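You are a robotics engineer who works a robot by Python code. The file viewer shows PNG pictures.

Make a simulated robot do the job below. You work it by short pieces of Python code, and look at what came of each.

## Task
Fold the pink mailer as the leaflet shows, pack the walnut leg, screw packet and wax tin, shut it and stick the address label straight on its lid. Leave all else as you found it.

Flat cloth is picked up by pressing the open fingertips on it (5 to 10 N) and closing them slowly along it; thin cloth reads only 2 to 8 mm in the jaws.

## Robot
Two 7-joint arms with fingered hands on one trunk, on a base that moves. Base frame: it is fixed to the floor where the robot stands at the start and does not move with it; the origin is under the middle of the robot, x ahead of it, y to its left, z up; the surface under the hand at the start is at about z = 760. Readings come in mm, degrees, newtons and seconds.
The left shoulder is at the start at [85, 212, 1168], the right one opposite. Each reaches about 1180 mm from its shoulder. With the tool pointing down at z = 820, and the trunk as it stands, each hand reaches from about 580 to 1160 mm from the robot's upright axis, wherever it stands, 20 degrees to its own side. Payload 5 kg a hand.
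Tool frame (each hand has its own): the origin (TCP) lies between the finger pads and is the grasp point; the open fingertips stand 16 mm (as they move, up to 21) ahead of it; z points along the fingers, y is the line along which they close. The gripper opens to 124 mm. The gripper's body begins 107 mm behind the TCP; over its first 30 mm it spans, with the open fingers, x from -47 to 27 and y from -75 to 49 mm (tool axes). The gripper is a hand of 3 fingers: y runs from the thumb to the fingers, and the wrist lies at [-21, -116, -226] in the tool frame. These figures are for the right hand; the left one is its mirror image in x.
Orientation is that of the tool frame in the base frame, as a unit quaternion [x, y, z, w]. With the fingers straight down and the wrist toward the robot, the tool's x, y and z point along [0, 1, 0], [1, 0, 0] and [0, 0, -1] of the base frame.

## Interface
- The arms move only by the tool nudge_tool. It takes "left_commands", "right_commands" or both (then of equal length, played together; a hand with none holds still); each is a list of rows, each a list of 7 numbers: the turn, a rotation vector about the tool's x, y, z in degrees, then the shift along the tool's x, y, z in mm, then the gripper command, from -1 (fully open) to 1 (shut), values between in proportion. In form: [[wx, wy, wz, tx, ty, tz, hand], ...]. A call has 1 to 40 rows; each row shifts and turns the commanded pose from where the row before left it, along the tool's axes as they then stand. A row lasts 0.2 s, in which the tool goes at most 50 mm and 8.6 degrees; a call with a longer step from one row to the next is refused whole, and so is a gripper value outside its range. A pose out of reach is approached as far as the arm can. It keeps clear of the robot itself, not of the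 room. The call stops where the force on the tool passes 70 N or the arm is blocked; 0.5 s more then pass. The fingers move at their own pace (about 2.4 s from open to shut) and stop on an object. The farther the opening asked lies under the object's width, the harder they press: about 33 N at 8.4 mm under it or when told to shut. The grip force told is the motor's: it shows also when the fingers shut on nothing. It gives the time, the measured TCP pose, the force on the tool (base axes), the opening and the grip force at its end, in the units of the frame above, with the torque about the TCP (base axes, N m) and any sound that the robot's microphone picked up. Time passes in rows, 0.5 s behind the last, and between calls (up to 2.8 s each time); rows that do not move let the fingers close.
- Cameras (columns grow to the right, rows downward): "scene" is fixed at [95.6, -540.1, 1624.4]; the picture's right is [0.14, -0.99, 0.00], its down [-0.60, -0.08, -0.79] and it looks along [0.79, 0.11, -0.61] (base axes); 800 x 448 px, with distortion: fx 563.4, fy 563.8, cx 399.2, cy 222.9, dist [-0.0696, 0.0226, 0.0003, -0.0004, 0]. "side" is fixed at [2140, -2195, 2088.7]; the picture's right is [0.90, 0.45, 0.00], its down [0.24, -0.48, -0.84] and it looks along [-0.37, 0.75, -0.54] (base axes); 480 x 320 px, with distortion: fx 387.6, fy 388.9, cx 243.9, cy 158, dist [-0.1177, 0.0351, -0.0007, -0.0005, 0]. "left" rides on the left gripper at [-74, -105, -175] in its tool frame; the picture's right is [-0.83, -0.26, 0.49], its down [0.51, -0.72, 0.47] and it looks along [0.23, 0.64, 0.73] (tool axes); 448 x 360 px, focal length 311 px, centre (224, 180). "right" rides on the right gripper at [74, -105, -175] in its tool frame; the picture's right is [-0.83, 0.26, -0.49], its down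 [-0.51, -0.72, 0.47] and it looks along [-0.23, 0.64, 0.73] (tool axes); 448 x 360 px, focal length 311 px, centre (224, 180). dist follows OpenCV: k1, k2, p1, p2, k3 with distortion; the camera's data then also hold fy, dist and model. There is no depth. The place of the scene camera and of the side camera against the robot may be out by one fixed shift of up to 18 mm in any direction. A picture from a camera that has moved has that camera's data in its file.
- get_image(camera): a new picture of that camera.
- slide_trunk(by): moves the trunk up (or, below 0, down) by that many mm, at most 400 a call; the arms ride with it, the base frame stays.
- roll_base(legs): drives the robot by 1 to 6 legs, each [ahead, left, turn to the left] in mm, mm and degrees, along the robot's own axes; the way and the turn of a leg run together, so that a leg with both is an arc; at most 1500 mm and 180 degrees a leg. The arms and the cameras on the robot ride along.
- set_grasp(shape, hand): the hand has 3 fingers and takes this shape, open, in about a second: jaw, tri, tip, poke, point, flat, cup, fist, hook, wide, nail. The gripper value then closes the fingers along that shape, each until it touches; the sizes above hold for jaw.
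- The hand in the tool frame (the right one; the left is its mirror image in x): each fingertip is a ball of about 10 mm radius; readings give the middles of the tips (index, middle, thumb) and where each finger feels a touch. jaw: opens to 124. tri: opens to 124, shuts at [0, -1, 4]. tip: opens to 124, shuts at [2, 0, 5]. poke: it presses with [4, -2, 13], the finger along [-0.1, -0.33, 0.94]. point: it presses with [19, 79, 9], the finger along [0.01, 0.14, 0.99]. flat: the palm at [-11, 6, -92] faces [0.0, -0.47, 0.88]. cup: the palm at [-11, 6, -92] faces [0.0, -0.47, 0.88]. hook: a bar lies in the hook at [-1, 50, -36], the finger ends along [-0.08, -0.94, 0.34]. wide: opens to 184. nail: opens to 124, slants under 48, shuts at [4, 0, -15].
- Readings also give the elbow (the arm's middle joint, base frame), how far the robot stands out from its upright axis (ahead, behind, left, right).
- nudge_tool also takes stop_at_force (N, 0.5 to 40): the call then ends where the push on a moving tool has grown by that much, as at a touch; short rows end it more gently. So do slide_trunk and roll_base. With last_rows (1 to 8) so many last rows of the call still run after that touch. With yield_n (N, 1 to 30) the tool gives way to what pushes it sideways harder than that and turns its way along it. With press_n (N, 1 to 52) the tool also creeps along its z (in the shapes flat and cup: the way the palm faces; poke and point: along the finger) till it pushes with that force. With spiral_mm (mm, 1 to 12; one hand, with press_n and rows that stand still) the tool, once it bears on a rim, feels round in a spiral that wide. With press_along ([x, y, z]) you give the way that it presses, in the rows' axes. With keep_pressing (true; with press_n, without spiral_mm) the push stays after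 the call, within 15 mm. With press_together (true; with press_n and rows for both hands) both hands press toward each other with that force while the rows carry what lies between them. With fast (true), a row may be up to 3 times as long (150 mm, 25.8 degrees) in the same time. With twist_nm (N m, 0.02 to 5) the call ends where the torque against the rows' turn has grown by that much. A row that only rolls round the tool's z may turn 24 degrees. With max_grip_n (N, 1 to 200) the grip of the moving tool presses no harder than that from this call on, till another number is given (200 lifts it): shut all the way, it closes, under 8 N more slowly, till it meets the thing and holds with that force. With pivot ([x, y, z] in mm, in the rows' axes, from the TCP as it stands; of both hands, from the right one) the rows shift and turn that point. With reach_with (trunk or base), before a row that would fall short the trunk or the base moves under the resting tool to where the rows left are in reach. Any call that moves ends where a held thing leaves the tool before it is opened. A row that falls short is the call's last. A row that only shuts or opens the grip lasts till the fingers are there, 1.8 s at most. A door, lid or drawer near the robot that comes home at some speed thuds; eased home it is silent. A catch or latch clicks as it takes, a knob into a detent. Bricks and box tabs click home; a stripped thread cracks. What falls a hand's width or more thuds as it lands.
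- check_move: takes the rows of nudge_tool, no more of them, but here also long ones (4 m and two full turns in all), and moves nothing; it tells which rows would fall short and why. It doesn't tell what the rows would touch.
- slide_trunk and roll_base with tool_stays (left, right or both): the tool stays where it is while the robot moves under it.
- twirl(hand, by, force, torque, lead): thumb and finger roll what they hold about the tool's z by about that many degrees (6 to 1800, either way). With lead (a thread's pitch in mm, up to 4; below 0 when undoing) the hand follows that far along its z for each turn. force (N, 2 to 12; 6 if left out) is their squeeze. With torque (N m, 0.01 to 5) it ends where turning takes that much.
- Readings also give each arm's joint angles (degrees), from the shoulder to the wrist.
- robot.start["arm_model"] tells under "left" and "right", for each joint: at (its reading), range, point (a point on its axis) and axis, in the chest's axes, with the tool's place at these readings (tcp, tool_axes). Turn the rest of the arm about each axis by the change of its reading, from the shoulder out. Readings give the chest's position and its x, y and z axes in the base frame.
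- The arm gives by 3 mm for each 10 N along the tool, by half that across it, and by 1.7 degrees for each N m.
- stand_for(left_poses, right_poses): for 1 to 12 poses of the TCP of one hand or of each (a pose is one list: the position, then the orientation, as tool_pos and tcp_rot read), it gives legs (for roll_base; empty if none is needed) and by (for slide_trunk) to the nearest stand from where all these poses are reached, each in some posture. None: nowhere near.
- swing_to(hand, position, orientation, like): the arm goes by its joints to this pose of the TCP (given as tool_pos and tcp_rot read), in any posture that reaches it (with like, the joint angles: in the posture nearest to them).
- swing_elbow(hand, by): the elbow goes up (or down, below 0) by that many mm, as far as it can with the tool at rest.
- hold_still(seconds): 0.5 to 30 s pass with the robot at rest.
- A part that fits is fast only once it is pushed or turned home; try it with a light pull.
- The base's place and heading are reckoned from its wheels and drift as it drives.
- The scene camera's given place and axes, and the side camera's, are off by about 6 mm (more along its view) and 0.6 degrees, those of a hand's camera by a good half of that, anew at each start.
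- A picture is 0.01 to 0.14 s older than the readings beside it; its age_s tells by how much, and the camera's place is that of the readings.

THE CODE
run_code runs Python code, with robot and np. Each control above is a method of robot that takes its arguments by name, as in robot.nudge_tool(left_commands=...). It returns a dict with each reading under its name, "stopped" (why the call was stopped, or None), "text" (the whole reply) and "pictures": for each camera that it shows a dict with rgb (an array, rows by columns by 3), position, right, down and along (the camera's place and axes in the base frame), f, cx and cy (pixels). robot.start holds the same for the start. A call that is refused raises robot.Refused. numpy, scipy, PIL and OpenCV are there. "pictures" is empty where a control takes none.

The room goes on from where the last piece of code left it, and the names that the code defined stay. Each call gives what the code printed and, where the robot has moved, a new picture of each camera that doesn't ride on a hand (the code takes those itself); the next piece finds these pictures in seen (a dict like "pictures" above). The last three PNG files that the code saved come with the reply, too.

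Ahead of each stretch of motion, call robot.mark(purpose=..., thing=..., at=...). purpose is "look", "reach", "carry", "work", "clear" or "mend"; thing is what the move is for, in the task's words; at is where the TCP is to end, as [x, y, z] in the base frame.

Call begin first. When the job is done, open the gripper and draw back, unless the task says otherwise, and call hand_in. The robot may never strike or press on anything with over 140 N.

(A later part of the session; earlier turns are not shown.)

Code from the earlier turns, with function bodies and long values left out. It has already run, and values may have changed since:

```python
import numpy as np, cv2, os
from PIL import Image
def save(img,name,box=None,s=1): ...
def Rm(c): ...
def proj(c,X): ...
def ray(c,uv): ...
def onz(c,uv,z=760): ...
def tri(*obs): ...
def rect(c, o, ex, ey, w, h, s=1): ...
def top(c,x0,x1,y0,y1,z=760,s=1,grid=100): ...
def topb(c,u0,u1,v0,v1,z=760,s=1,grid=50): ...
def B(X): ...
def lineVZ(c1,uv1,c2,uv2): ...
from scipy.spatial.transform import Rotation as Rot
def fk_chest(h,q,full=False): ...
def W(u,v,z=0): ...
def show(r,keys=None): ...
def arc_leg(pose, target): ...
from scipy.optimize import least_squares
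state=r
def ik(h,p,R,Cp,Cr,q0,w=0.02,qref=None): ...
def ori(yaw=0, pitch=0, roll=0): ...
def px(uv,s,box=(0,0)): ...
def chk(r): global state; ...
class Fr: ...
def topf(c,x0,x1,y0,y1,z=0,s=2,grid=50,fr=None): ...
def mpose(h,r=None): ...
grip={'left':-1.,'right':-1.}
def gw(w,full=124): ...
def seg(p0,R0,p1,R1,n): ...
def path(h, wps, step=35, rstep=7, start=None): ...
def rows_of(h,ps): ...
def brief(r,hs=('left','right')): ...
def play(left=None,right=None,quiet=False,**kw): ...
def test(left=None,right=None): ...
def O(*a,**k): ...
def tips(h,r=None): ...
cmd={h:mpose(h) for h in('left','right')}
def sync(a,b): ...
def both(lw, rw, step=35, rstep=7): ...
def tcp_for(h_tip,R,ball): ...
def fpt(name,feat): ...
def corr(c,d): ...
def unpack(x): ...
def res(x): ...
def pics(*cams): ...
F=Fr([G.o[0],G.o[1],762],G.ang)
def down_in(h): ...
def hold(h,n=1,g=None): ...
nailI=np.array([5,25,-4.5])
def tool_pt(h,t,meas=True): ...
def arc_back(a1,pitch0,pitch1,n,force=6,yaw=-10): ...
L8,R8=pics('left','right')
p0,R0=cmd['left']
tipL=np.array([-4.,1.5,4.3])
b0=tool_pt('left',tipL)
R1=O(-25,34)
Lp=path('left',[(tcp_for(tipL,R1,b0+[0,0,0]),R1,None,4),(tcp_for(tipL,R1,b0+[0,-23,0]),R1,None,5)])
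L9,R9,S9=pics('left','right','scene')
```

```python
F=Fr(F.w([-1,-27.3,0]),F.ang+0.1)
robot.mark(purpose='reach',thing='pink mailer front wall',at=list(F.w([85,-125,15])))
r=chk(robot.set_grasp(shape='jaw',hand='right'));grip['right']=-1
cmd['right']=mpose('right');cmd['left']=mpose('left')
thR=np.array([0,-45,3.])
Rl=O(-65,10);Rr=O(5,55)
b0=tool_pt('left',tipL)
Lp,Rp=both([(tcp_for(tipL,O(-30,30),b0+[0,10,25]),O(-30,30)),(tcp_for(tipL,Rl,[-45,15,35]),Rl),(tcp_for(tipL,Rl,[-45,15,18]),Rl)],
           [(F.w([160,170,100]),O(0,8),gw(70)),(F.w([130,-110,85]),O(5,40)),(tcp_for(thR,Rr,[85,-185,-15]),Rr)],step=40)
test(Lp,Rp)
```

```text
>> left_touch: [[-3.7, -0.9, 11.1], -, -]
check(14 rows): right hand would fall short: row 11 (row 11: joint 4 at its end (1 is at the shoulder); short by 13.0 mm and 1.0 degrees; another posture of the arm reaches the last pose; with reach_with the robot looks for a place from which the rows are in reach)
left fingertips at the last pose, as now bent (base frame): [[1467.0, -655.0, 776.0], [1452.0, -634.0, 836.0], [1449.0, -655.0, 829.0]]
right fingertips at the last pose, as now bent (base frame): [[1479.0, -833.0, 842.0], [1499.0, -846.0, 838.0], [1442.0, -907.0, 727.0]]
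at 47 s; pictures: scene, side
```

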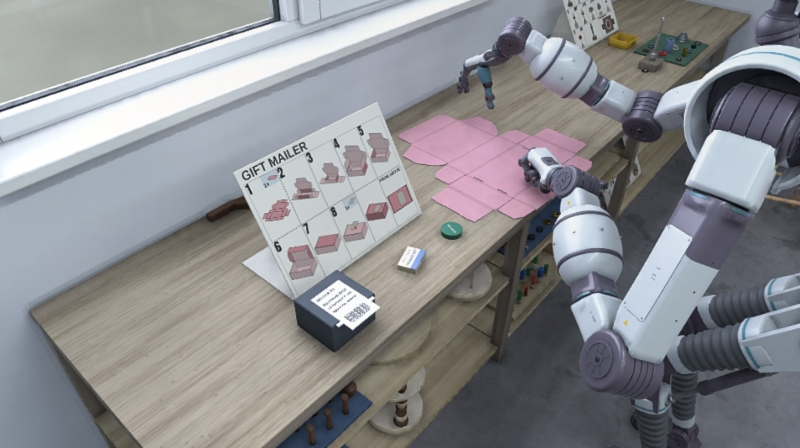

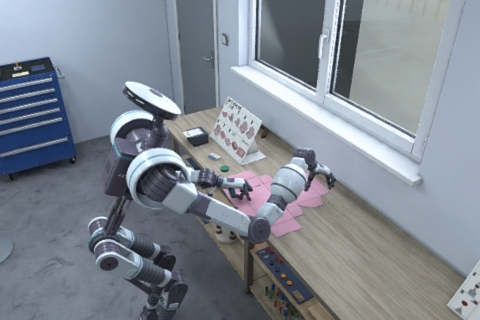

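```python
def chest(): return np.array(state['chest position']),np.array(state['chest axes']).T
def sim(h,ps,every=1,pr=True):
    q=np.array(state[h+'_joint angles']);Cp,Cr=chest();out=[]
    for i,(p,R,g) in enumerate(ps):
        q,ep,er=ik(h,p,R,Cp,Cr,q)
        pts=F.l(Cp+fk_chest(h,q,True)[2]@Cr.T);out.append(pts)
        if pr and (i%every==0 or i==len(ps)-1): print(i,q.round().astype(int).tolist(),round(ep,1),'elbow',pts[3].round().tolist(),'wrist',pts[5].round().tolist())
    return out
Rr=O(15,48)
Lp,Rp=both([(tcp_for(tipL,O(-30,30),b0+[0,10,25]),O(-30,30)),(tcp_for(tipL,Rl,[-45,15,35]),Rl),(tcp_for(tipL,Rl,[-45,15,22]),Rl),(tcp_for(tipL,Rl,[-45,15,18]),Rl)],
           [(F.w([160,170,100]),O(0,8),gw(70)),(tcp_for(thR,O(15,30),[110,-150,30]),O(15,30)),(tcp_for(thR,O(15,40),[90,-176,0]),O(15,40)),(tcp_for(thR,Rr,[87,-172,-20]),Rr)],step=40)
test(Lp,Rp);_=sim('right',Rp,2)
```

```text
check(15 rows): every row is in reach
left fingertips at the last pose, as now bent (base frame): [[1467.0, -655.0, 777.0], [1452.0, -635.0, 836.0], [1450.0, -655.0, 829.0]]
right fingertips at the last pose, as now bent (base frame): [[1481.0, -808.0, 829.0], [1504.0, -817.0, 828.0], [1454.0, -902.0, 723.0]]
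0 [72, 17, -28, 91, 13, -87, 32] 0.0 elbow [340.0, -243.0, 117.0] wrist [153.0, 108.0, 314.0]
2 [64, 23, -26, 106, 16, -85, 30] 0.0 elbow [389.0, -300.0, 88.0] wrist [181.0, 24.0, 307.0]
4 [54, 27, -26, 118, 13, -81, 32] 0.0 elbow [415.0, -366.0, 59.0] wrist [179.0, -64.0, 281.0]
6 [45, 30, -26, 129, 9, -75, 33] 0.0 elbow [438.0, -438.0, 40.0] wrist [177.0, -150.0, 253.0]
8 [34, 33, -27, 137, 2, -67, 35] 0.0 elbow [459.0, -518.0, 34.0] wrist [176.0, -233.0, 223.0]
10 [21, 35, -27, 143, -8, -57, 36] 1.7 elbow [474.0, -605.0, 41.0] wrist [176.0, -313.0, 191.0]
12 [8, 30, -26, 141, -26, -39, 40] 0.0 elbow [433.0, -703.0, 36.0] wrist [163.0, -365.0, 130.0]
14 [1, 23, -21, 136, -36, -22, 44] 0.0 elbow [381.0, -760.0, 32.0] wrist [164.0, -376.0, 80.0]
at 47 s; pictures: scene, side
```

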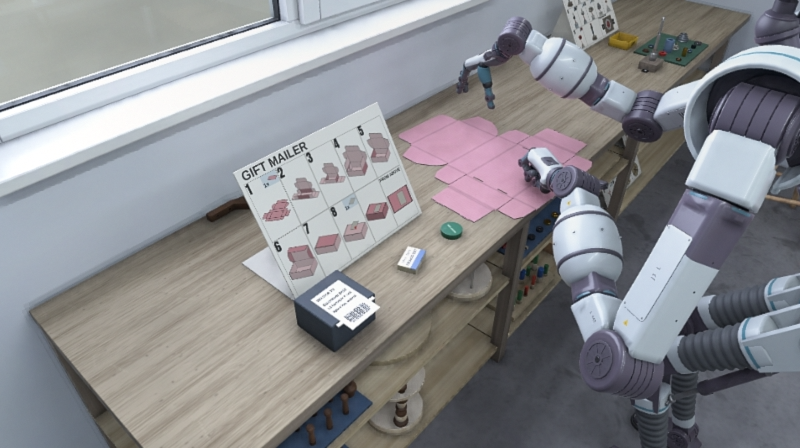

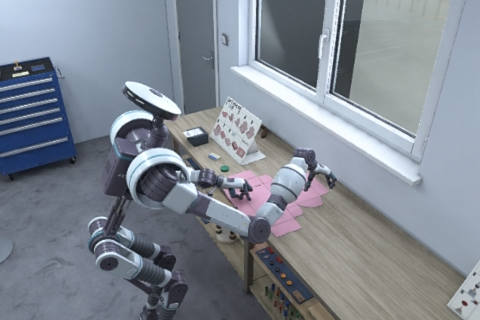

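```python
r=play(Lp,Rp)
print(r['right_fingertips'],tips('right'))
L10,=pics('left')
robot.mark(purpose='work',thing='pink mailer base',at=list(tcp_for(tipL,Rl,[-45,15,9])))
r=play(left=path('left',[(tcp_for(tipL,Rl,[-45,15,10]),Rl,None,3)])+[(tcp_for(tipL,Rl,[-45,15,10]),Rl,grip['left'])]*3,press_n=14,press_along=down_in('left'),keep_pressing=True)
L11,R11=pics('left','right')
save(L11,'a.png',None,2.5);save(R11,'b.png',None,2.5)
```

```text
left pos [-48.3  18.7  18.3] cmd [-48.7  17.7  22. ] rot err 0.4 F [0.4 0.2 0. ] w 0.0 gf 0.1 q [70, 45, -54, 111, 69, -52, -15]
right pos [  78.5 -146.4   18.1] cmd [  79.8 -145.1   15.4] rot err 0.2 F [0.4 0.2 0.3] w 70.6 gf 0.1 q [2, 23, -21, 136, -37, -22, 46]
[[9.3, 44.6, 5.5], [-15.7, 43.8, 5.1], [0.3, -46.6, 4.0]] [[  60.90844528 -115.93124778   47.58748868]
 [  85.27446706 -110.28207692   47.15870994]
 [  85.38881358 -173.73858035  -19.19360048]]
>> left_touch: [[-8.3, 5.5, 14.5], -, -]
left pos [-48.2  18.2  14.5] cmd [-48.2  18.2  14.5] rot err 0.0 F [ 0.4  0.9 16.1] w 0.0 gf 0.1 q [69, 45, -54, 110, 69, -51, -16]
right pos [  78.4 -147.4   17.5] cmd [  79.8 -145.1   15.4] rot err 0.2 F [ 0.2 -0.2  0.7] w 70.6 gf 0.0 q [2, 23, -21, 136, -37, -22, 46]
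at 53 s; pictures: scene, side, a.png, b.png
```

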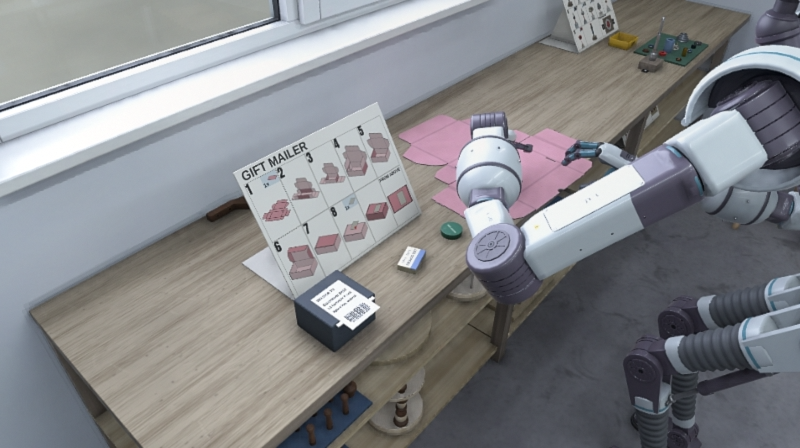

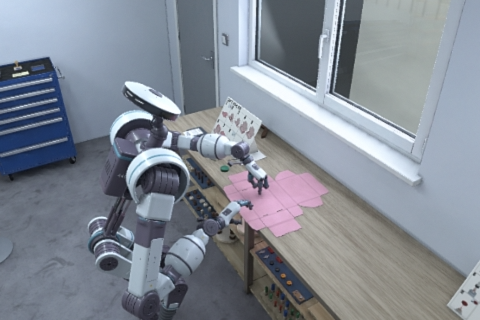

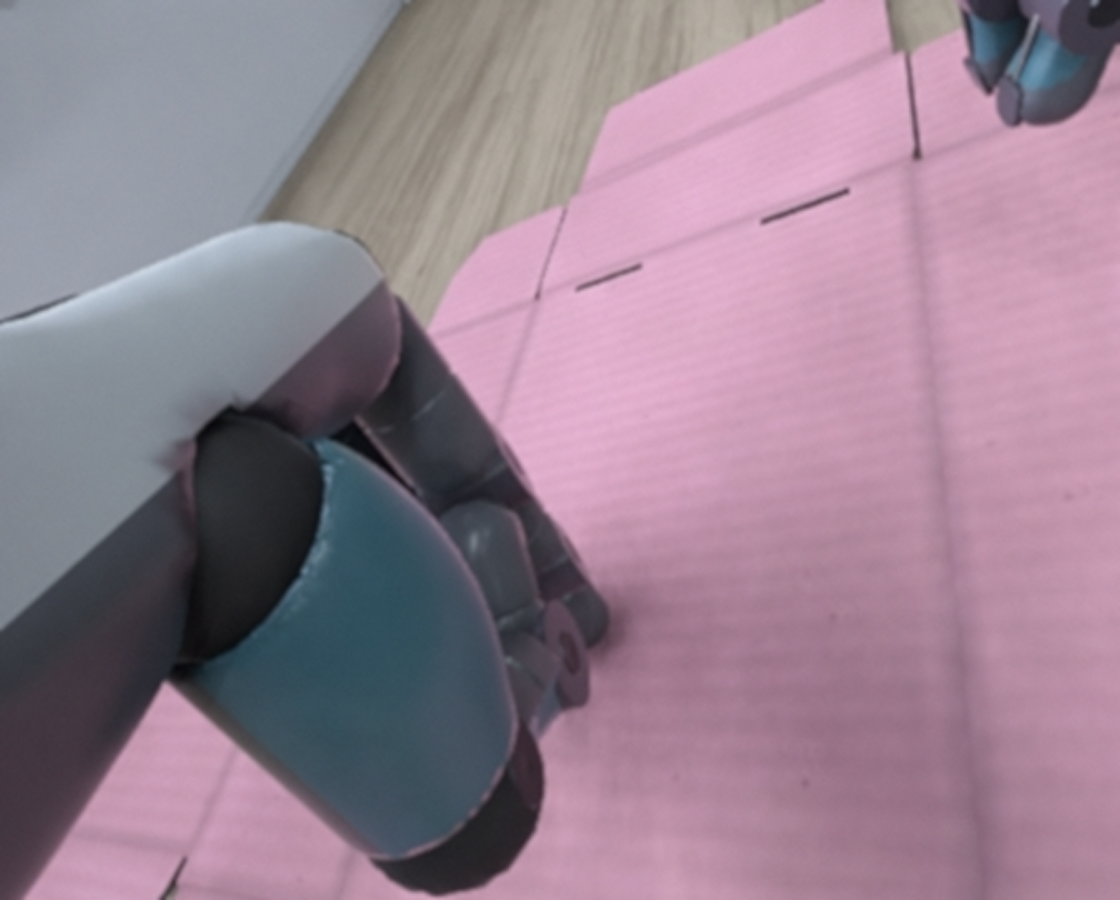

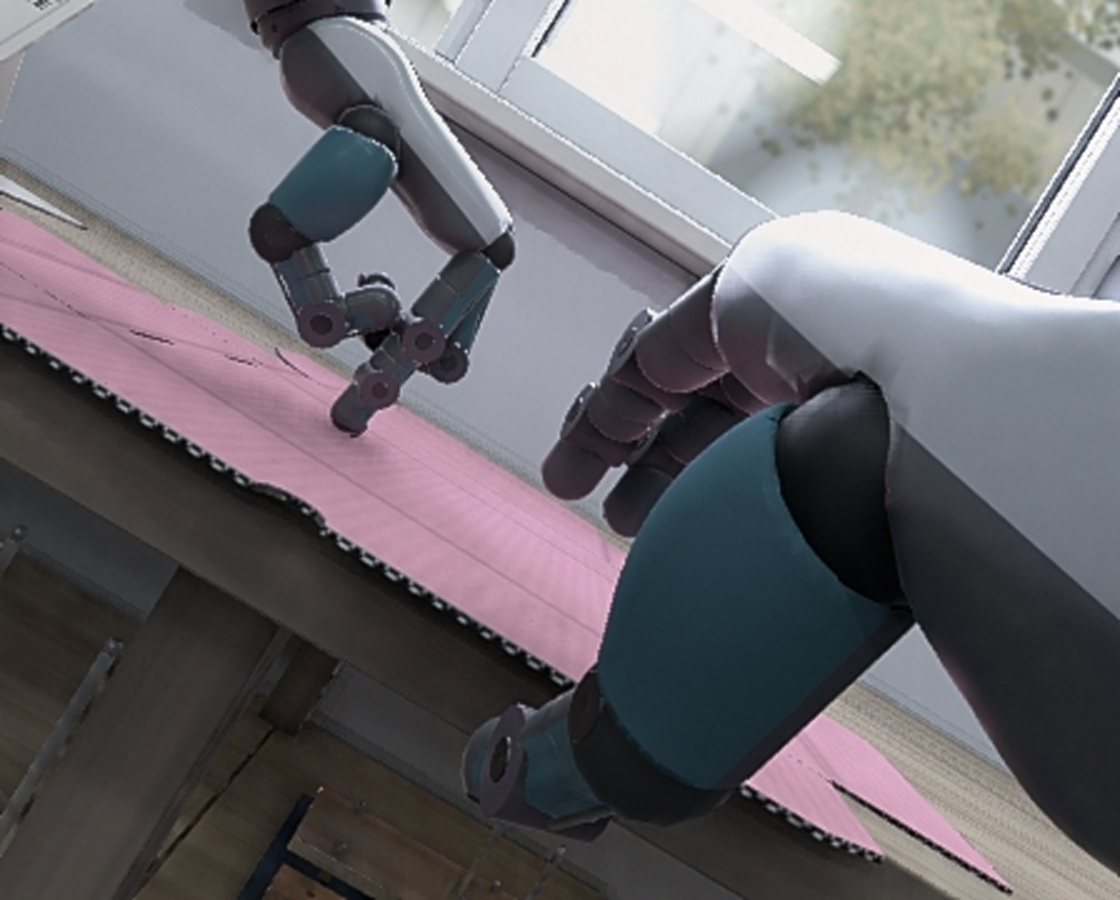

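```python
thR=np.array([0.3,-46,4.])
def fw_ball(th,r,x=86,off=11.5):
    a=np.radians(th);return np.array([x,-79-r*np.cos(a)-off*np.sin(a),-1+r*np.sin(a)-off*np.cos(a)])
def fw_pose(th):
    R=O(np.interp(th,[0,120],[15,8]),np.interp(th,[0,30,60,120],[48,42,28,12]));r=np.interp(th,[0,20,50],[68,67,60])
    return (tcp_for(thR,R,fw_ball(th,r)),R)
robot.mark(purpose='work',thing='pink mailer front wall',at=list(fw_pose(115)[0]))
Rp=path('right',[(tcp_for(thR,Rr,[86,-149,-21]),Rr,None,2)]+[fw_pose(t) for t in range(0,61,10)],step=15)
test(None,Rp+path('right',[fw_pose(t) for t in range(70,121,10)],step=15,start=Rp[-1]))
r=play(right=Rp+[Rp[-1]]*3)
print(r['text'])
L12,R12=pics('left','right')
save(L12,'a.png',None,2);save(R12,'b.png',None,2)
```

```text
check(15 rows): every row is in reach
right fingertips at the last pose, as now bent (base frame): [[1561.0, -710.0, 839.0], [1582.0, -723.0, 838.0], [1527.0, -793.0, 820.0]]
>> left_touch: [[-7.5, 5.9, 14.3], -, -]
>> right_touch: [-, -, [-1.0, -36.4, 1.3]]
left pos [-46.9  21.1  13.2] cmd [-48.2  18.2  14.5] rot err 0.0 F [ 0.7  2.4 13.1] w 0.0 gf 0.1 q [69, 45, -54, 110, 69, -51, -16]
right pos [ 79.3 -83.   72. ] cmd [ 78.6 -80.9  70.3] rot err 0.2 F [ 2.9 -2.7 -3.9] w 68.6 gf 0.1 q [28, 29, -30, 141, -8, -66, 34]
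time: 55.6
left_tool_pos: [1467.1, -648.7, 775.2]
left_tcp_rot: [0.768, 0.634, 0.057, 0.071]
left_ft_force: [2.0, 1.5, 13.1]
left_mean force: [1.71, 2.31, 12.79]
left_still pressing with: 14
left_ft_torque: [-0.14, -0.09, 0.02]
left_gripper_width: 0.0
left_grip_force: 0.1
left_shape: poke
left_fingertips: [[-4.9, 1.4, 4.0], [12.8, -3.8, -57.0], [-8.1, -5.0, -49.1]]
left_touch: [[-7.5, 5.9, 14.3], -, -]
left_joint angles: [69.2, 45.0, -53.6, 110.0, 69.2, -51.1, -15.9]
left_elbow: [876.7, -639.9, 939.2]
right_tool_pos: [1507.5, -807.2, 834.0]
right_tcp_rot: [0.207, 0.947, 0.238, 0.052]
right_ft_force: [0.8, -3.9, -3.9]
right_mean force: [0.18, -4.17, -3.27]
right_ft_torque: [0.08, -0.09, 0.08]
right_gripper_width: 68.6
right_grip_force: 0.1
right_shape: jaw
right_fingertips: [[9.3, 44.6, 5.5], [-16.6, 44.9, 4.7], [-0.2, -44.3, 3.3]]
right_touch: [-, -, [-1.0, -36.4, 1.3]]
right_joint angles: [28.3, 28.7, -29.6, 141.3, -8.3, -66.4, 33.9]
right_elbow: [1507.3, -1392.7, 772.4]
right joints allow a turn about the tool's z of: [120.0, -310.0]
trunk travel left (down, up): [-397.0, 166.0]
robot x, y, heading: [1109.8, -1213.2, 52.8]
stands out: [714.0, 272.0, 623.0, 516.0]
chest position: [1144.5, -1167.7, 1212.5]
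chest axes: [[0.5215, 0.6936, -0.4969], [-0.7991, 0.6011, 0.0004], [0.299, 0.3969, 0.8678]]
stops so far: 1
at 56 s; pictures: scene, side, a.png, b.png
```

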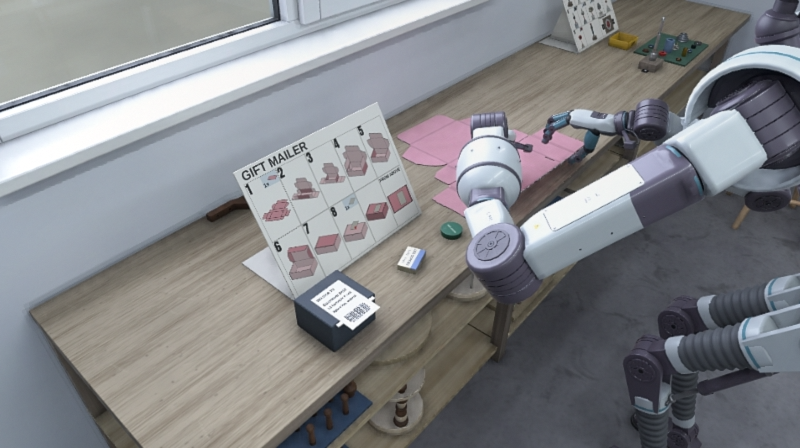

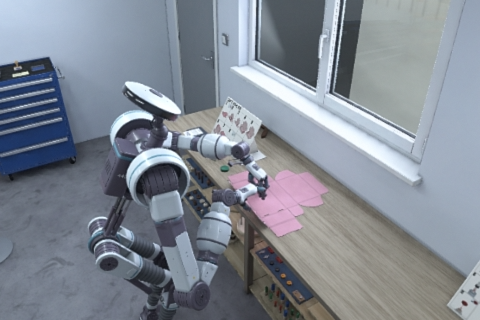

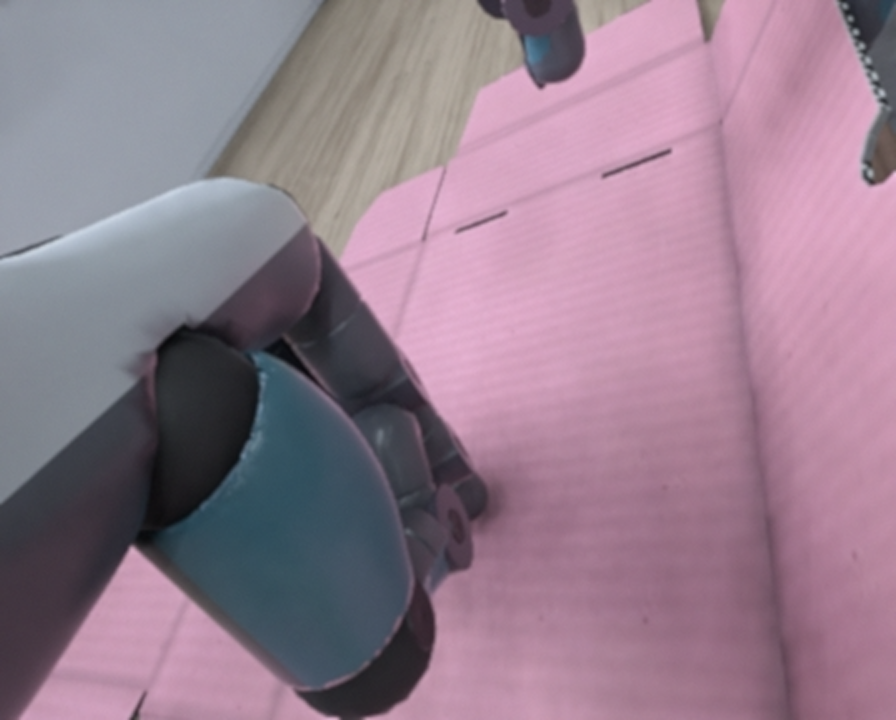

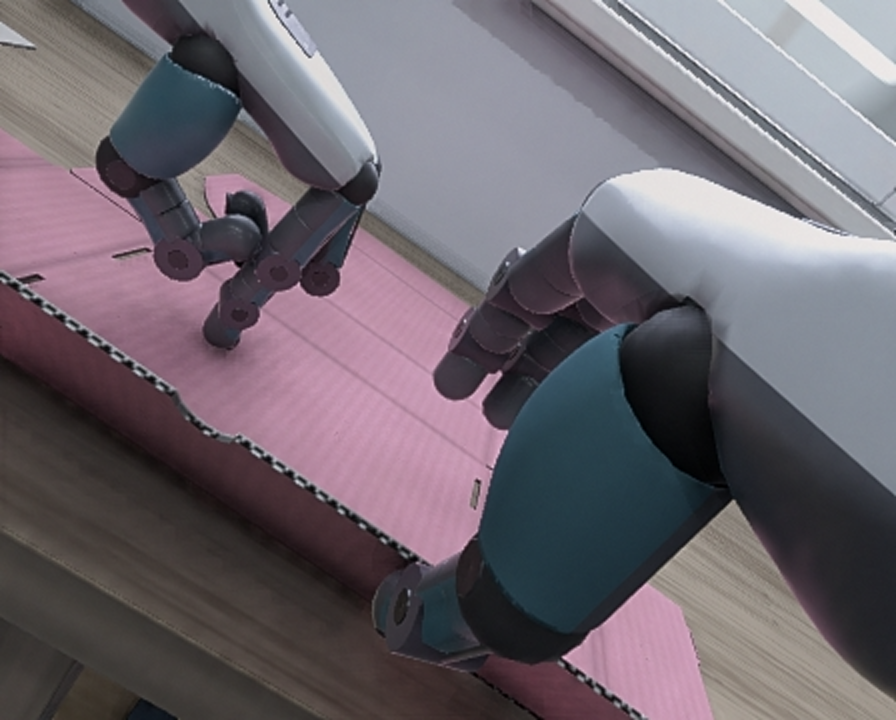

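```python
def hinge(p,a,deg):
    T=np.eye(4);R=Rot.from_rotvec(np.array(a,float)*np.radians(deg)).as_matrix();p=np.array(p,float)
    T[:3,:3]=R;T[:3,3]=p-R@p;return T
PAN={'base':(None,None,None,[(-126,-79),(126,-79),(126,79),(-126,79)]),
 'fw':('base',(0,-79,-1),(-1,0,0),[(-123,-79),(-123,-154),(-10,-154),(0,-144),(10,-154),(123,-154),(123,-79)]),
 'bw':('base',(0,79,-1),(1,0,0),[(-123,79),(-123,156),(123,156),(123,79)]),
 'lid':('bw',(0,156,-1),(1,0,0),[(-115,156),(-115,310),(115,310),(115,156)]),
 'tuck':('lid',(0,310,-1),(1,0,0),[(-110,310),(-110,362),(-105,374),(-94,380),(94,380),(105,374),(110,362),(110,310)])}
for sn,sx in(('R',1),('L',-1)):
    m=lambda pts,sy=1:[(sx*a,sy*b) for a,b in pts]
    ear=[(123,82),(194,82),(197,85),(197,136.4),(173,149.5),(123,153)]
    PAN['eF'+sn]=('fw',(sx*123,0,-1),(0,-sx,0),m(ear,-1));PAN['eB'+sn]=('bw',(sx*123,0,-1),(0,-sx,0),m(ear))
    PAN['o'+sn]=('base',(sx*126,0,-1),(0,-sx,0),m([(126,-80),(202,-80),(202,80),(126,80)]))
    PAN['s'+sn]=('o'+sn,(sx*202,0,-1),(0,-sx,0),m([(202,-76),(208,-76),(208,76),(202,76)]))
    PAN['i'+sn]=('s'+sn,(sx*208,0,-1),(0,-sx,0),m([(208,-76),(280.4,-73),(280.4,73),(208,76)]))
    PAN['w'+sn]=('lid',(sx*115,0,-1),(0,-sx,0),m([(115,157),(128,160),(145,171),(164,193),(181,222),(181,278),(115,302)]))
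ANG={k:0. for k in PAN};ANG.update(x=0,y=0,z=0,yaw=0,rx=0,ry=0)
def Tp(n,A):
    if n=='base':
        T=np.eye(4);T[:3,:3]=Rot.from_euler('xyz',[A['rx'],A['ry'],A['yaw']],degrees=True).as_matrix();T[:3,3]=[A['x'],A['y'],A['z']];return T
    par,p,a,_=PAN[n];return Tp(par,A)@hinge(p,a,A[n])
def mp(n,xy,A=None,dz=0):
    A=A or ANG;xy=np.atleast_2d(np.array(xy,float));T=Tp(n,A)
    return (np.c_[xy,np.full(len(xy),dz)]@T[:3,:3].T+T[:3,3])
def overlay(c,A=None,s=2.5,box=None):
    A=A or ANG;im=cv2.resize(c['rgb'],None,fx=s,fy=s,interpolation=cv2.INTER_CUBIC).copy()
    polys=[(n,v[3]) for n,v in PAN.items()]+[('base',[(sx*117.5,sy*26),(sx*122,sy*26),(sx*122,sy*58),(sx*117.5,sy*58)]) for sx in(1,-1) for sy in(1,-1)]
    for n,poly in polys:
        P3=F.w(mp(n,poly+[poly[0]],A))
        for a,b in zip(P3[:-1],P3[1:]):
            X=a+(b-a)*np.linspace(0,1,12)[:,None];ok=((X-c['position'])@c['along'])>30
            uv=(proj(c,X[ok])+0.5)*s-0.5 if ok.sum()>1 else []
            if len(uv): cv2.polylines(im,[np.round(np.clip(uv,-5000,5000)*16).astype(np.int32)],False,(0,255,0),1,cv2.LINE_AA,4)
    if box: im=im[int(box[1]*s):int(box[3]*s),int(box[0]*s):int(box[2]*s)]
    return im
def ov(c,name,**k): Image.fromarray(overlay(c,**k)).save(name)
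def fit(free,pts=(),lines=(),s=2.5,apply=True,prior=0.02):
    # pts: (cam,panel,xy,uv); lines: (cam,panel,xy0,xy1,uv)
    x0=np.array([ANG[k] for k in free],float)
    def f(x):
        A=dict(ANG);A.update(zip(free,x));e=[]
        for c,n,xy,uv in pts: e+=list(proj(c,F.w(mp(n,xy,A)))[0]-px(uv,s))
        for c,n,a,b,uv in lines:
            Pq=F.w(mp(n,[a,b],A))-c['position'];nn=np.cross(Pq[0],Pq[1]);nn/=np.linalg.norm(nn)
            e.append(ray(c,px(uv,s))[0]@nn*c['f'])
        return np.r_[e,prior*(x-x0)]
    q=least_squares(f,x0,loss='soft_l1');print({k:round(float(v),1) for k,v in zip(free,q.x)},'res',q.fun[:-len(free)].round(1))
    if apply: ANG.update(zip(free,q.x))
ANG['fw']=60
fit(['x','y','yaw','fw'],[(L12,'base',(119.7,58),(457,231)),(L12,'base',(119.7,26),(506,213)),(L12,'base',(119.7,-26),(603,176)),(L12,'base',(119.7,-58),(671,151)),(L12,'base',(124.5,81),(424,241)),(R12,'base',(-119.7,58),(148,251)),(R12,'base',(-119.7,26),(114,258)),(R12,'base',(-119.7,-26),(42,277)),(R12,'fw',(-10,-154),(176,393)),(R12,'fw',(10,-154),(238,438))],s=2)
ov(L12,'a.png');ov(R12,'b.png')
```

```text
{'x': 1.7, 'y': 3.8, 'yaw': 1.5, 'fw': 52.7} res [-1.   0.3  0.2 -0.6 -0.2 -0.6  0.  -1.3 -0.5 -1.   0.6 -1.1 -0.1 -0.3
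 -0.8 -0.6  1.   1.6 -1.3 -1.5]
at 56 s; pictures: a.png, b.png
```

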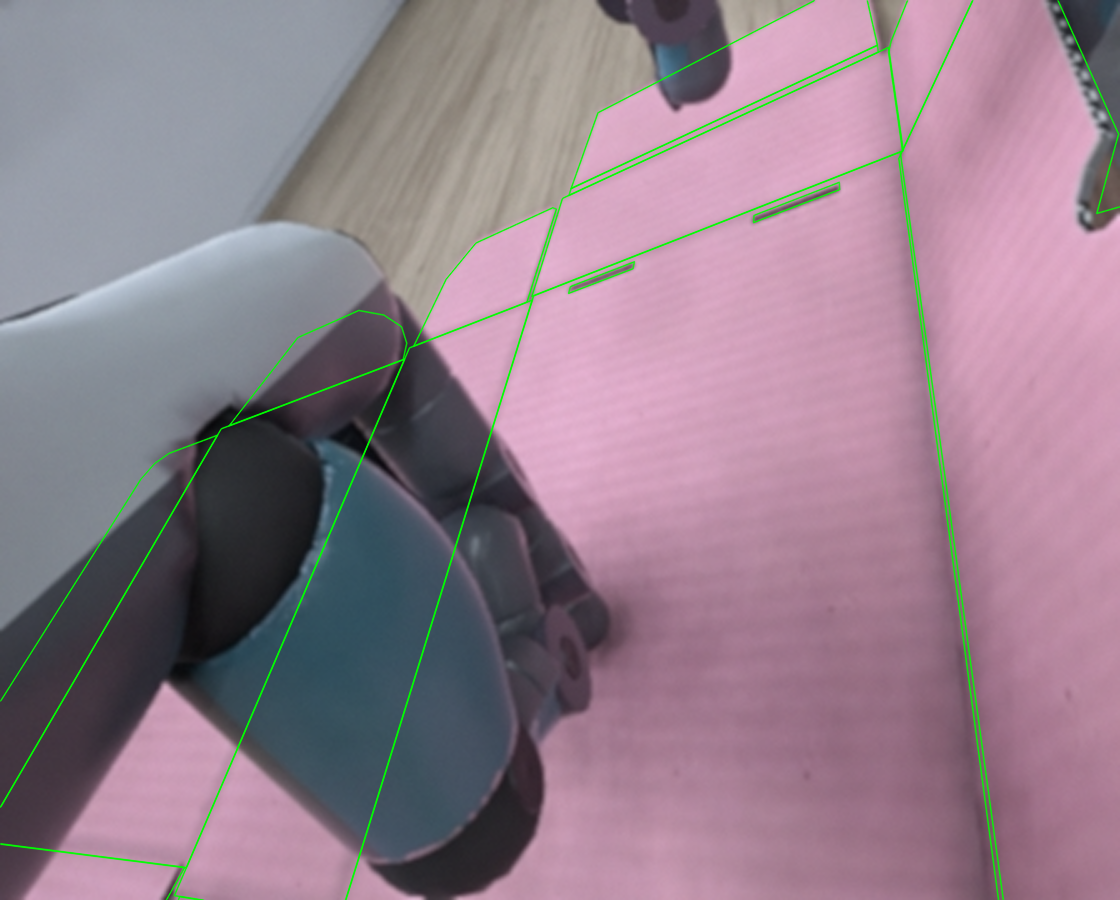

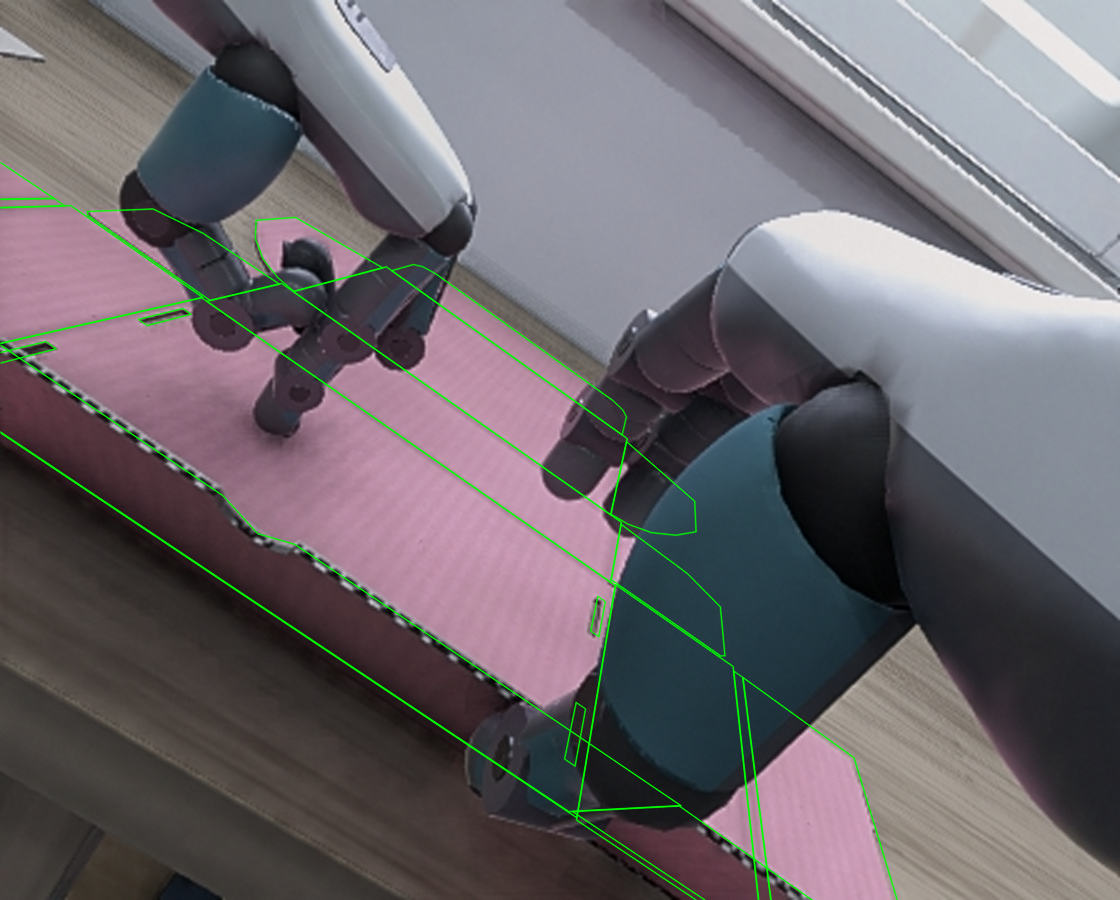

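```python
def rebase():
    global F
    o=F.w([ANG['x'],ANG['y'],0]);F=Fr(o,F.ang+ANG['yaw']);ANG.update(x=0,y=0,yaw=0)
rebase()
def fw_pose(th,x=60):
    R=O(np.interp(th,[0,120],[15,8]),np.interp(th,[0,30,60,120],[48,42,28,12]))
    return (tcp_for(thR,R,fw_ball(th,60,x)),R)
Rp=path('right',[fw_pose(t,np.interp(t,[55,95],[84,58])) for t in range(64,121,8)],step=15)
test(None,Rp)
r=play(right=Rp+[Rp[-1]]*3)
print(np.array(r['right_mean force'])@F.R)
L12,R12=pics('left','right')
ANG['fw']=117
ov(L12,'a.png');ov(R12,'b.png')
```

```text
check(8 rows): every row is in reach
right fingertips at the last pose, as now bent (base frame): [[1542.0, -690.0, 839.0], [1564.0, -701.0, 839.0], [1510.0, -773.0, 822.0]]
>> left_touch: [[-7.9, 6.4, 15.2], -, -]
>> right_touch: [-, -, [0.4, -38.2, 8.6]]
left pos [-47.8  16.4  13.9] cmd [-49.5  15.7  14.5] rot err 0.0 F [ 1.6  3.7 13.3] w 0.0 gf 0.1 q [69, 45, -54, 110, 69, -51, -16]
right pos [ 52.  -18.5  74.3] cmd [ 52.2 -15.2  70.2] rot err 0.2 F [-0.7 -3.3  0.6] w 70.0 gf 0.0 q [46, 20, -31, 130, 5, -88, 30]
[-2.87401523e-03 -3.77259748e+00 -3.40000000e-01]
at 58 s; pictures: scene, side, a.png, b.png
```

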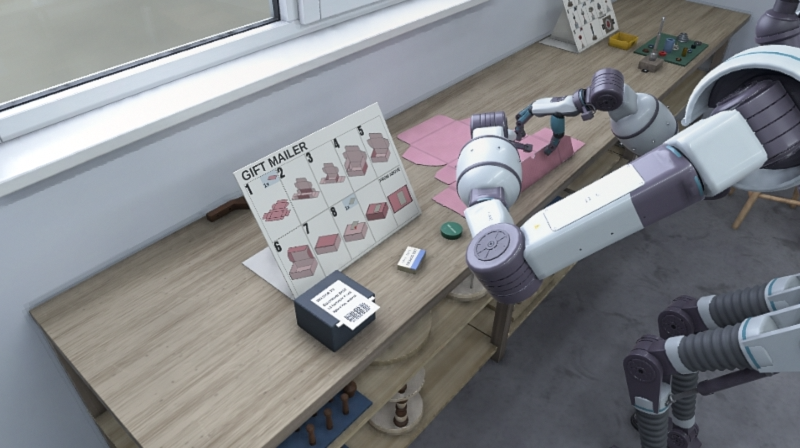

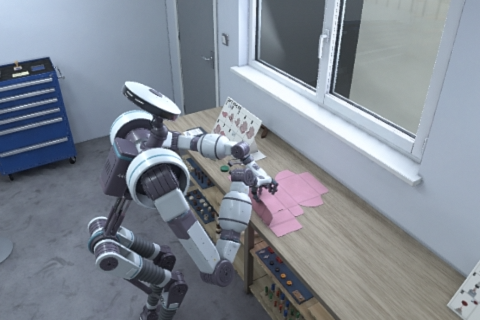

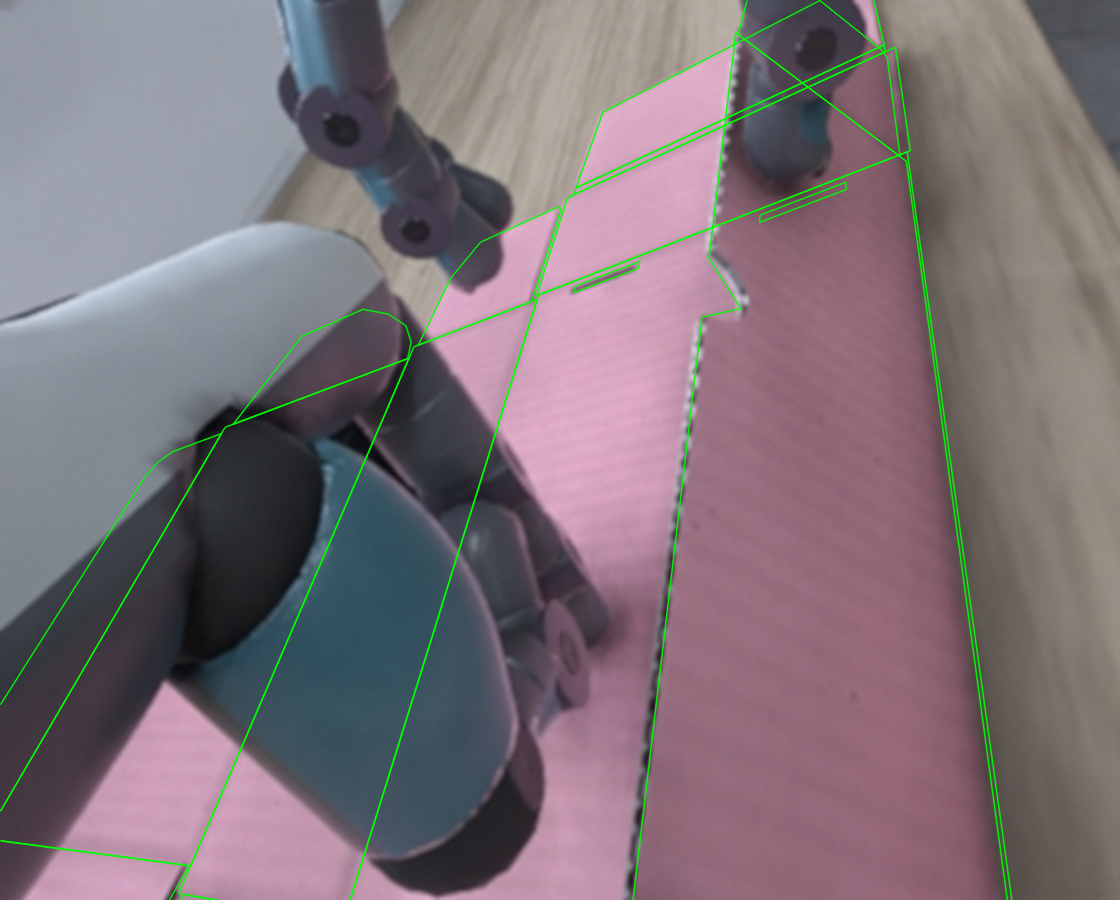

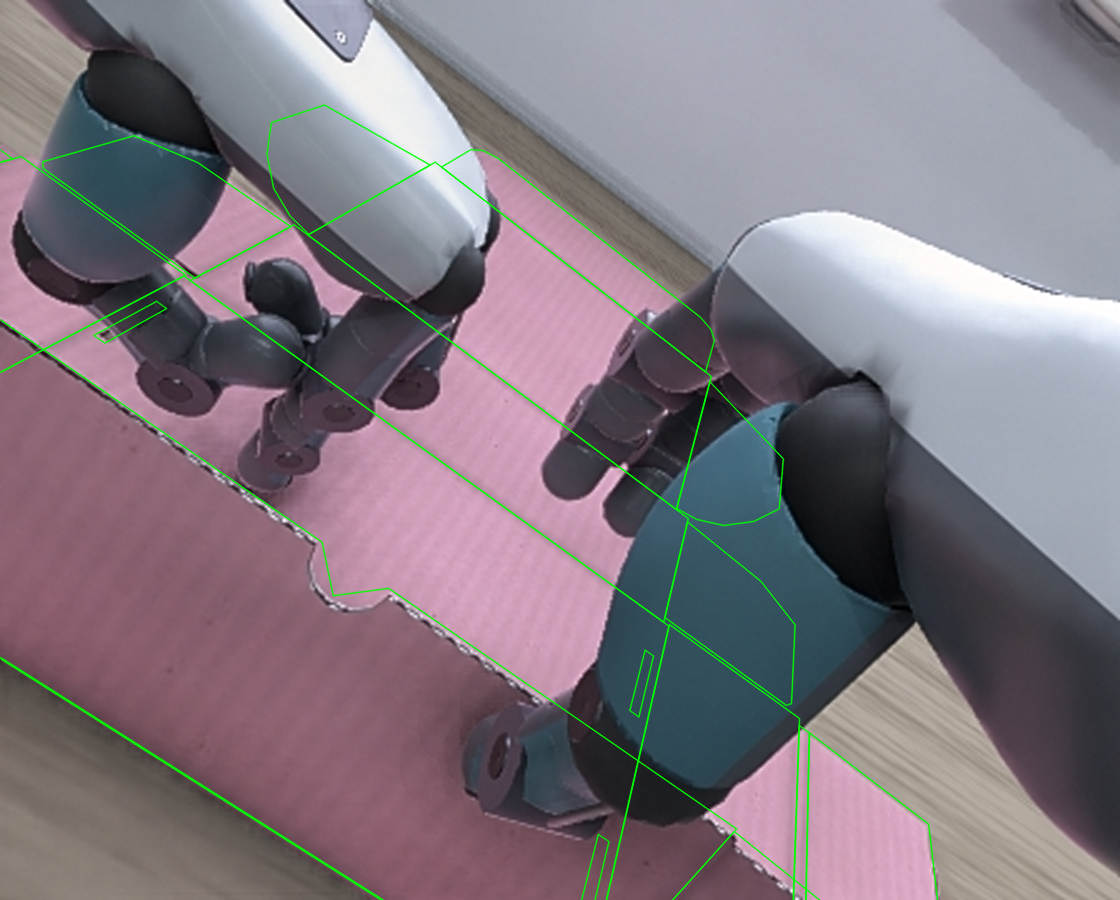

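```python
Rp=path('right',[fw_pose(t,58) for t in (110,98,86,74)],step=15)
r=play(right=Rp+[Rp[-1]]*2)
print(np.array(r['right_mean force'])@F.R)
L12,R12=pics('left','right')
ANG['fw']=90
ov(L12,'a.png');ov(R12,'b.png')
```

```text
>> left_touch: [[-8.2, 5.7, 15.5], -, -]
>> right_touch: [-, -, [-1.8, -37.8, 5.3]]
left pos [-47.6  16.   14.2] cmd [-49.5  15.7  14.5] rot err 0.2 F [ 3.3  4.  13.2] w 0.0 gf 0.0 q [69, 45, -54, 110, 69, -51, -16]
right pos [ 49.8 -67.4  78.3] cmd [ 50.8 -66.9  76.1] rot err 0.2 F [ 0.8 -0.8 -0.3] w 72.8 gf 0.0 q [36, 25, -32, 139, -4, -74, 32]
[-0.18523461 -0.97968778  0.14      ]
at 61 s; pictures: scene, side, a.png, b.png
```

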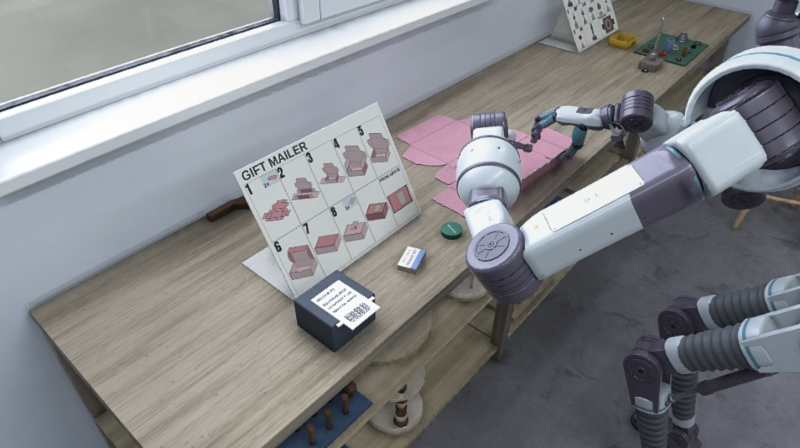

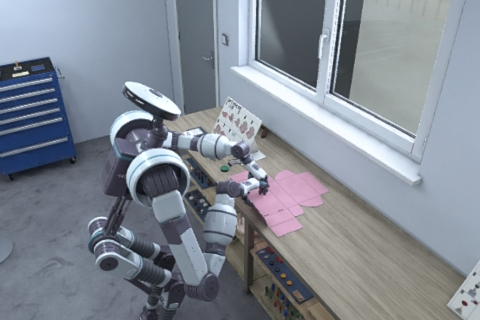

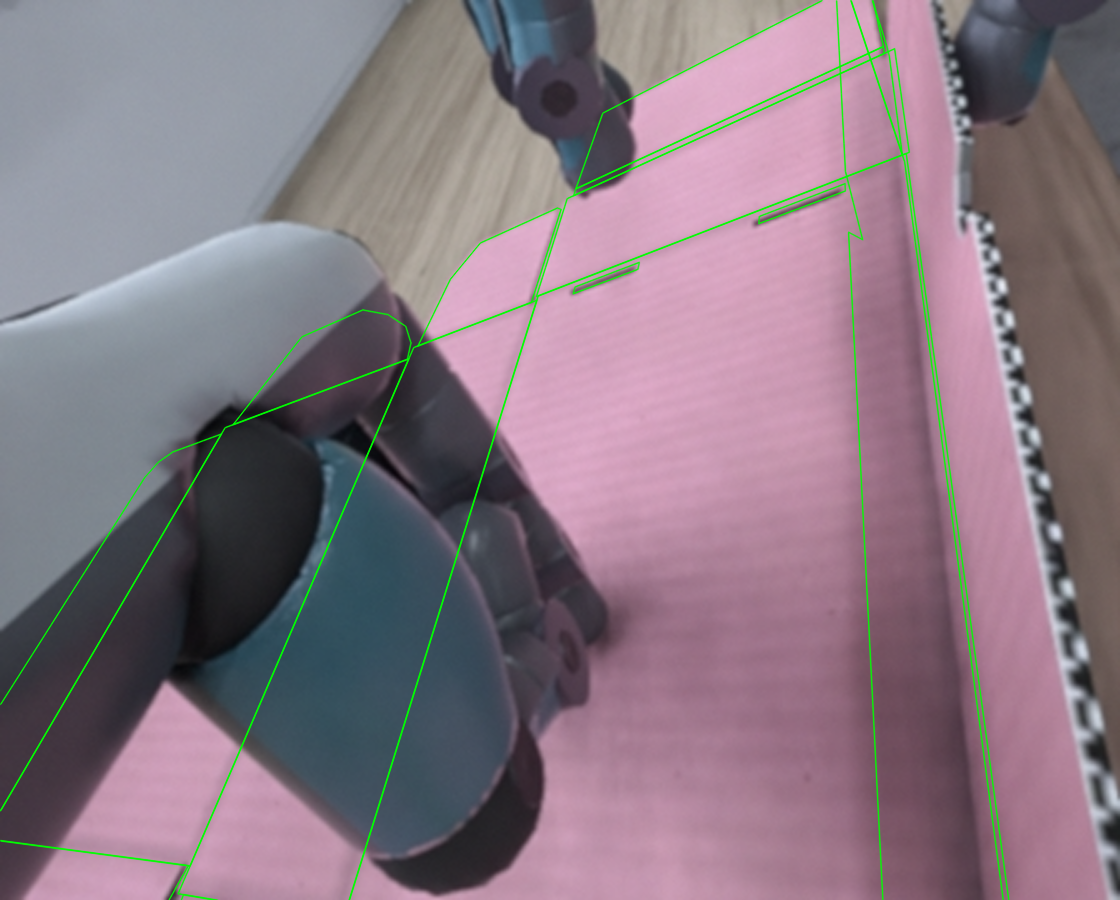

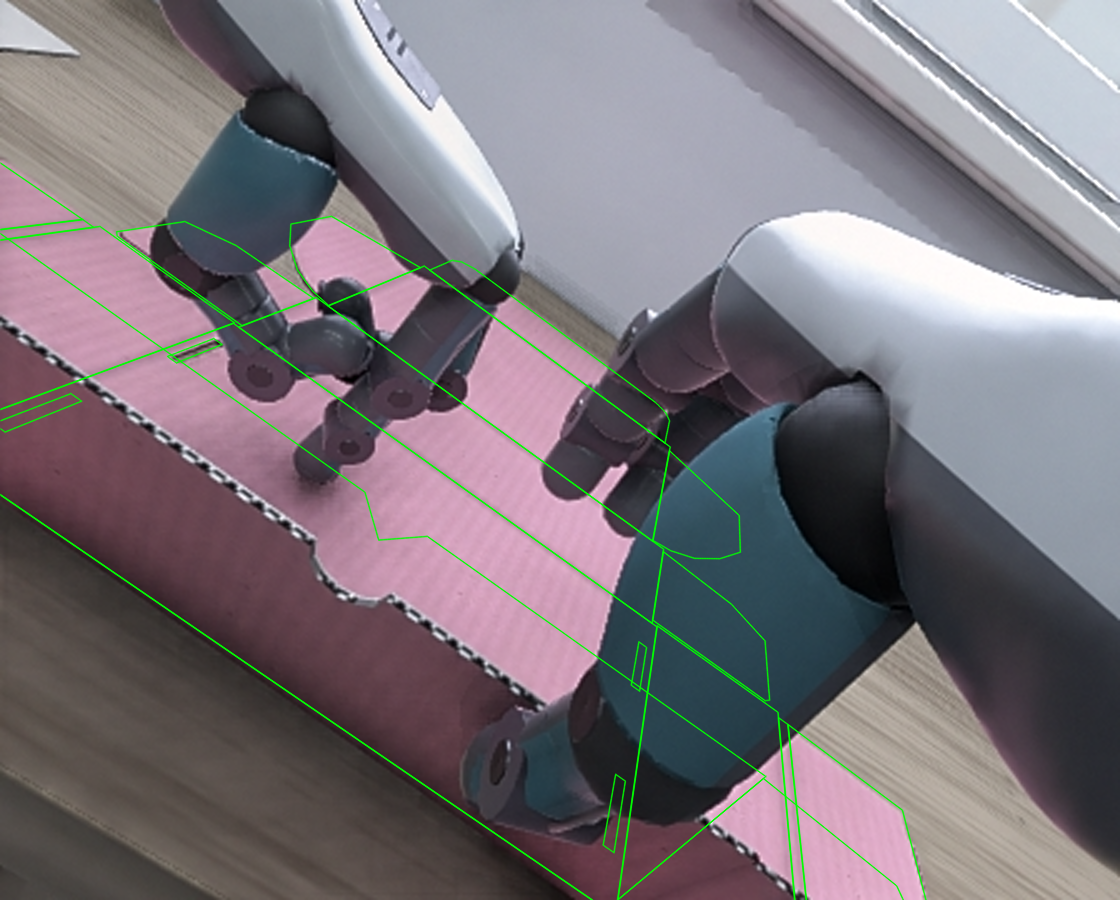

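```python
cmd['left']=mpose('left')
b0=tool_pt('left',tipL);R0=cmd['left'][1];Rl=O(-78,10)
robot.mark(purpose='work',thing='pink mailer base',at=list(tcp_for(tipL,Rl,[-40,48,9])))
r=play(left=path('left',[(tcp_for(tipL,R0,b0+[0,3,13]),R0),(tcp_for(tipL,Rl,[-40,48,20]),Rl,None,3),(tcp_for(tipL,Rl,[-40,48,15]),Rl)]),quiet=True)
r=play(left=hold('left',5),press_n=14,press_along=down_in('left'),keep_pressing=True)
def fw_pose(th,x=55):
    R=O(np.interp(th,[0,120],[15,8]),np.interp(th,[0,30,60,120,150],[48,42,28,12,18]))
    return (tcp_for(thR,R,fw_ball(th,np.interp(th,[120,150],[60,56]),x)),R)
robot.mark(purpose='work',thing='pink mailer front wall',at=list(fw_pose(155)[0]))
r=play(right=path('right',[fw_pose(t) for t in (86,98,110,122,134,145,155)],step=15)+[fw_pose(155)+(grip['right'],)]*5)
print(np.array(r['right_mean force'])@F.R)
L12,R12=pics('left','right')
r=play(right=path('right',[fw_pose(t) for t in (143,130,117,104,90,78)],step=15)+[fw_pose(78)+(grip['right'],)]*3)
print(np.array(r['right_mean force'])@F.R)
L13,R13=pics('left','right')
ANG['fw']=150
a=overlay(R12,s=2);b=overlay(L12,s=2);Image.fromarray(np.hstack([b,a])).save('a.png')
ANG['fw']=90
ov(L13,'b.png');ov(R13,'c.png')
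```

```text
>> left_touch: [[-8.5, 6.1, 15.0], -, -]
>> left_touch: [[-6.9, 5.0, 15.3], -, -]
left pos [-44.7  52.4  14.2] cmd [-44.7  52.4  14.2] rot err 0.0 F [ 1.7  0.8 13.6] w 0.0 gf 0.0 q [74, 40, -54, 100, 84, -57, -36]
right pos [ 51.1 -67.8  78.7] cmd [ 50.8 -66.9  76.1] rot err 0.4 F [-0.7 -0.5 -0.3] w 70.1 gf 0.1 q [35, 25, -32, 139, -4, -73, 32]
>> left_touch: [[-8.7, 1.5, 13.7], -, -]
>> right_touch: [-, -, [-6.7, -48.0, 14.3]]
left pos [-43.1  51.1  14.6] cmd [-44.7  52.4  14.2] rot err 0.1 F [ 4.5  2.4 11.9] w 0.0 gf 0.1 q [74, 40, -54, 100, 84, -57, -36]
right pos [49.5  7.4 58.2] cmd [49.4  9.  51.1] rot err 0.9 F [-0.9 -2.9 10.9] w 70.3 gf 0.0 q [45, 21, -32, 127, 1, -79, 30]
[-0.29565941 -4.31589915 11.97      ]
>> left_touch: [[-10.2, -6.1, 11.1], -, -]
left pos [-44.3  49.8  12.4] cmd [-44.7  52.4  14.2] rot err 0.6 F [ 0.  -3.9 15.7] w 0.0 gf 0.0 q [74, 40, -54, 100, 84, -58, -36]
right pos [ 48.4 -62.8  78.9] cmd [ 47.9 -62.6  77.1] rot err 0.4 F [ 0.4 -0.9  0.1] w 70.3 gf 0.1 q [36, 24, -32, 138, -4, -75, 32]
[-0.00631586 -0.11384248  0.09      ]
at 70 s; pictures: scene, side, a.png, b.png, c.png
```

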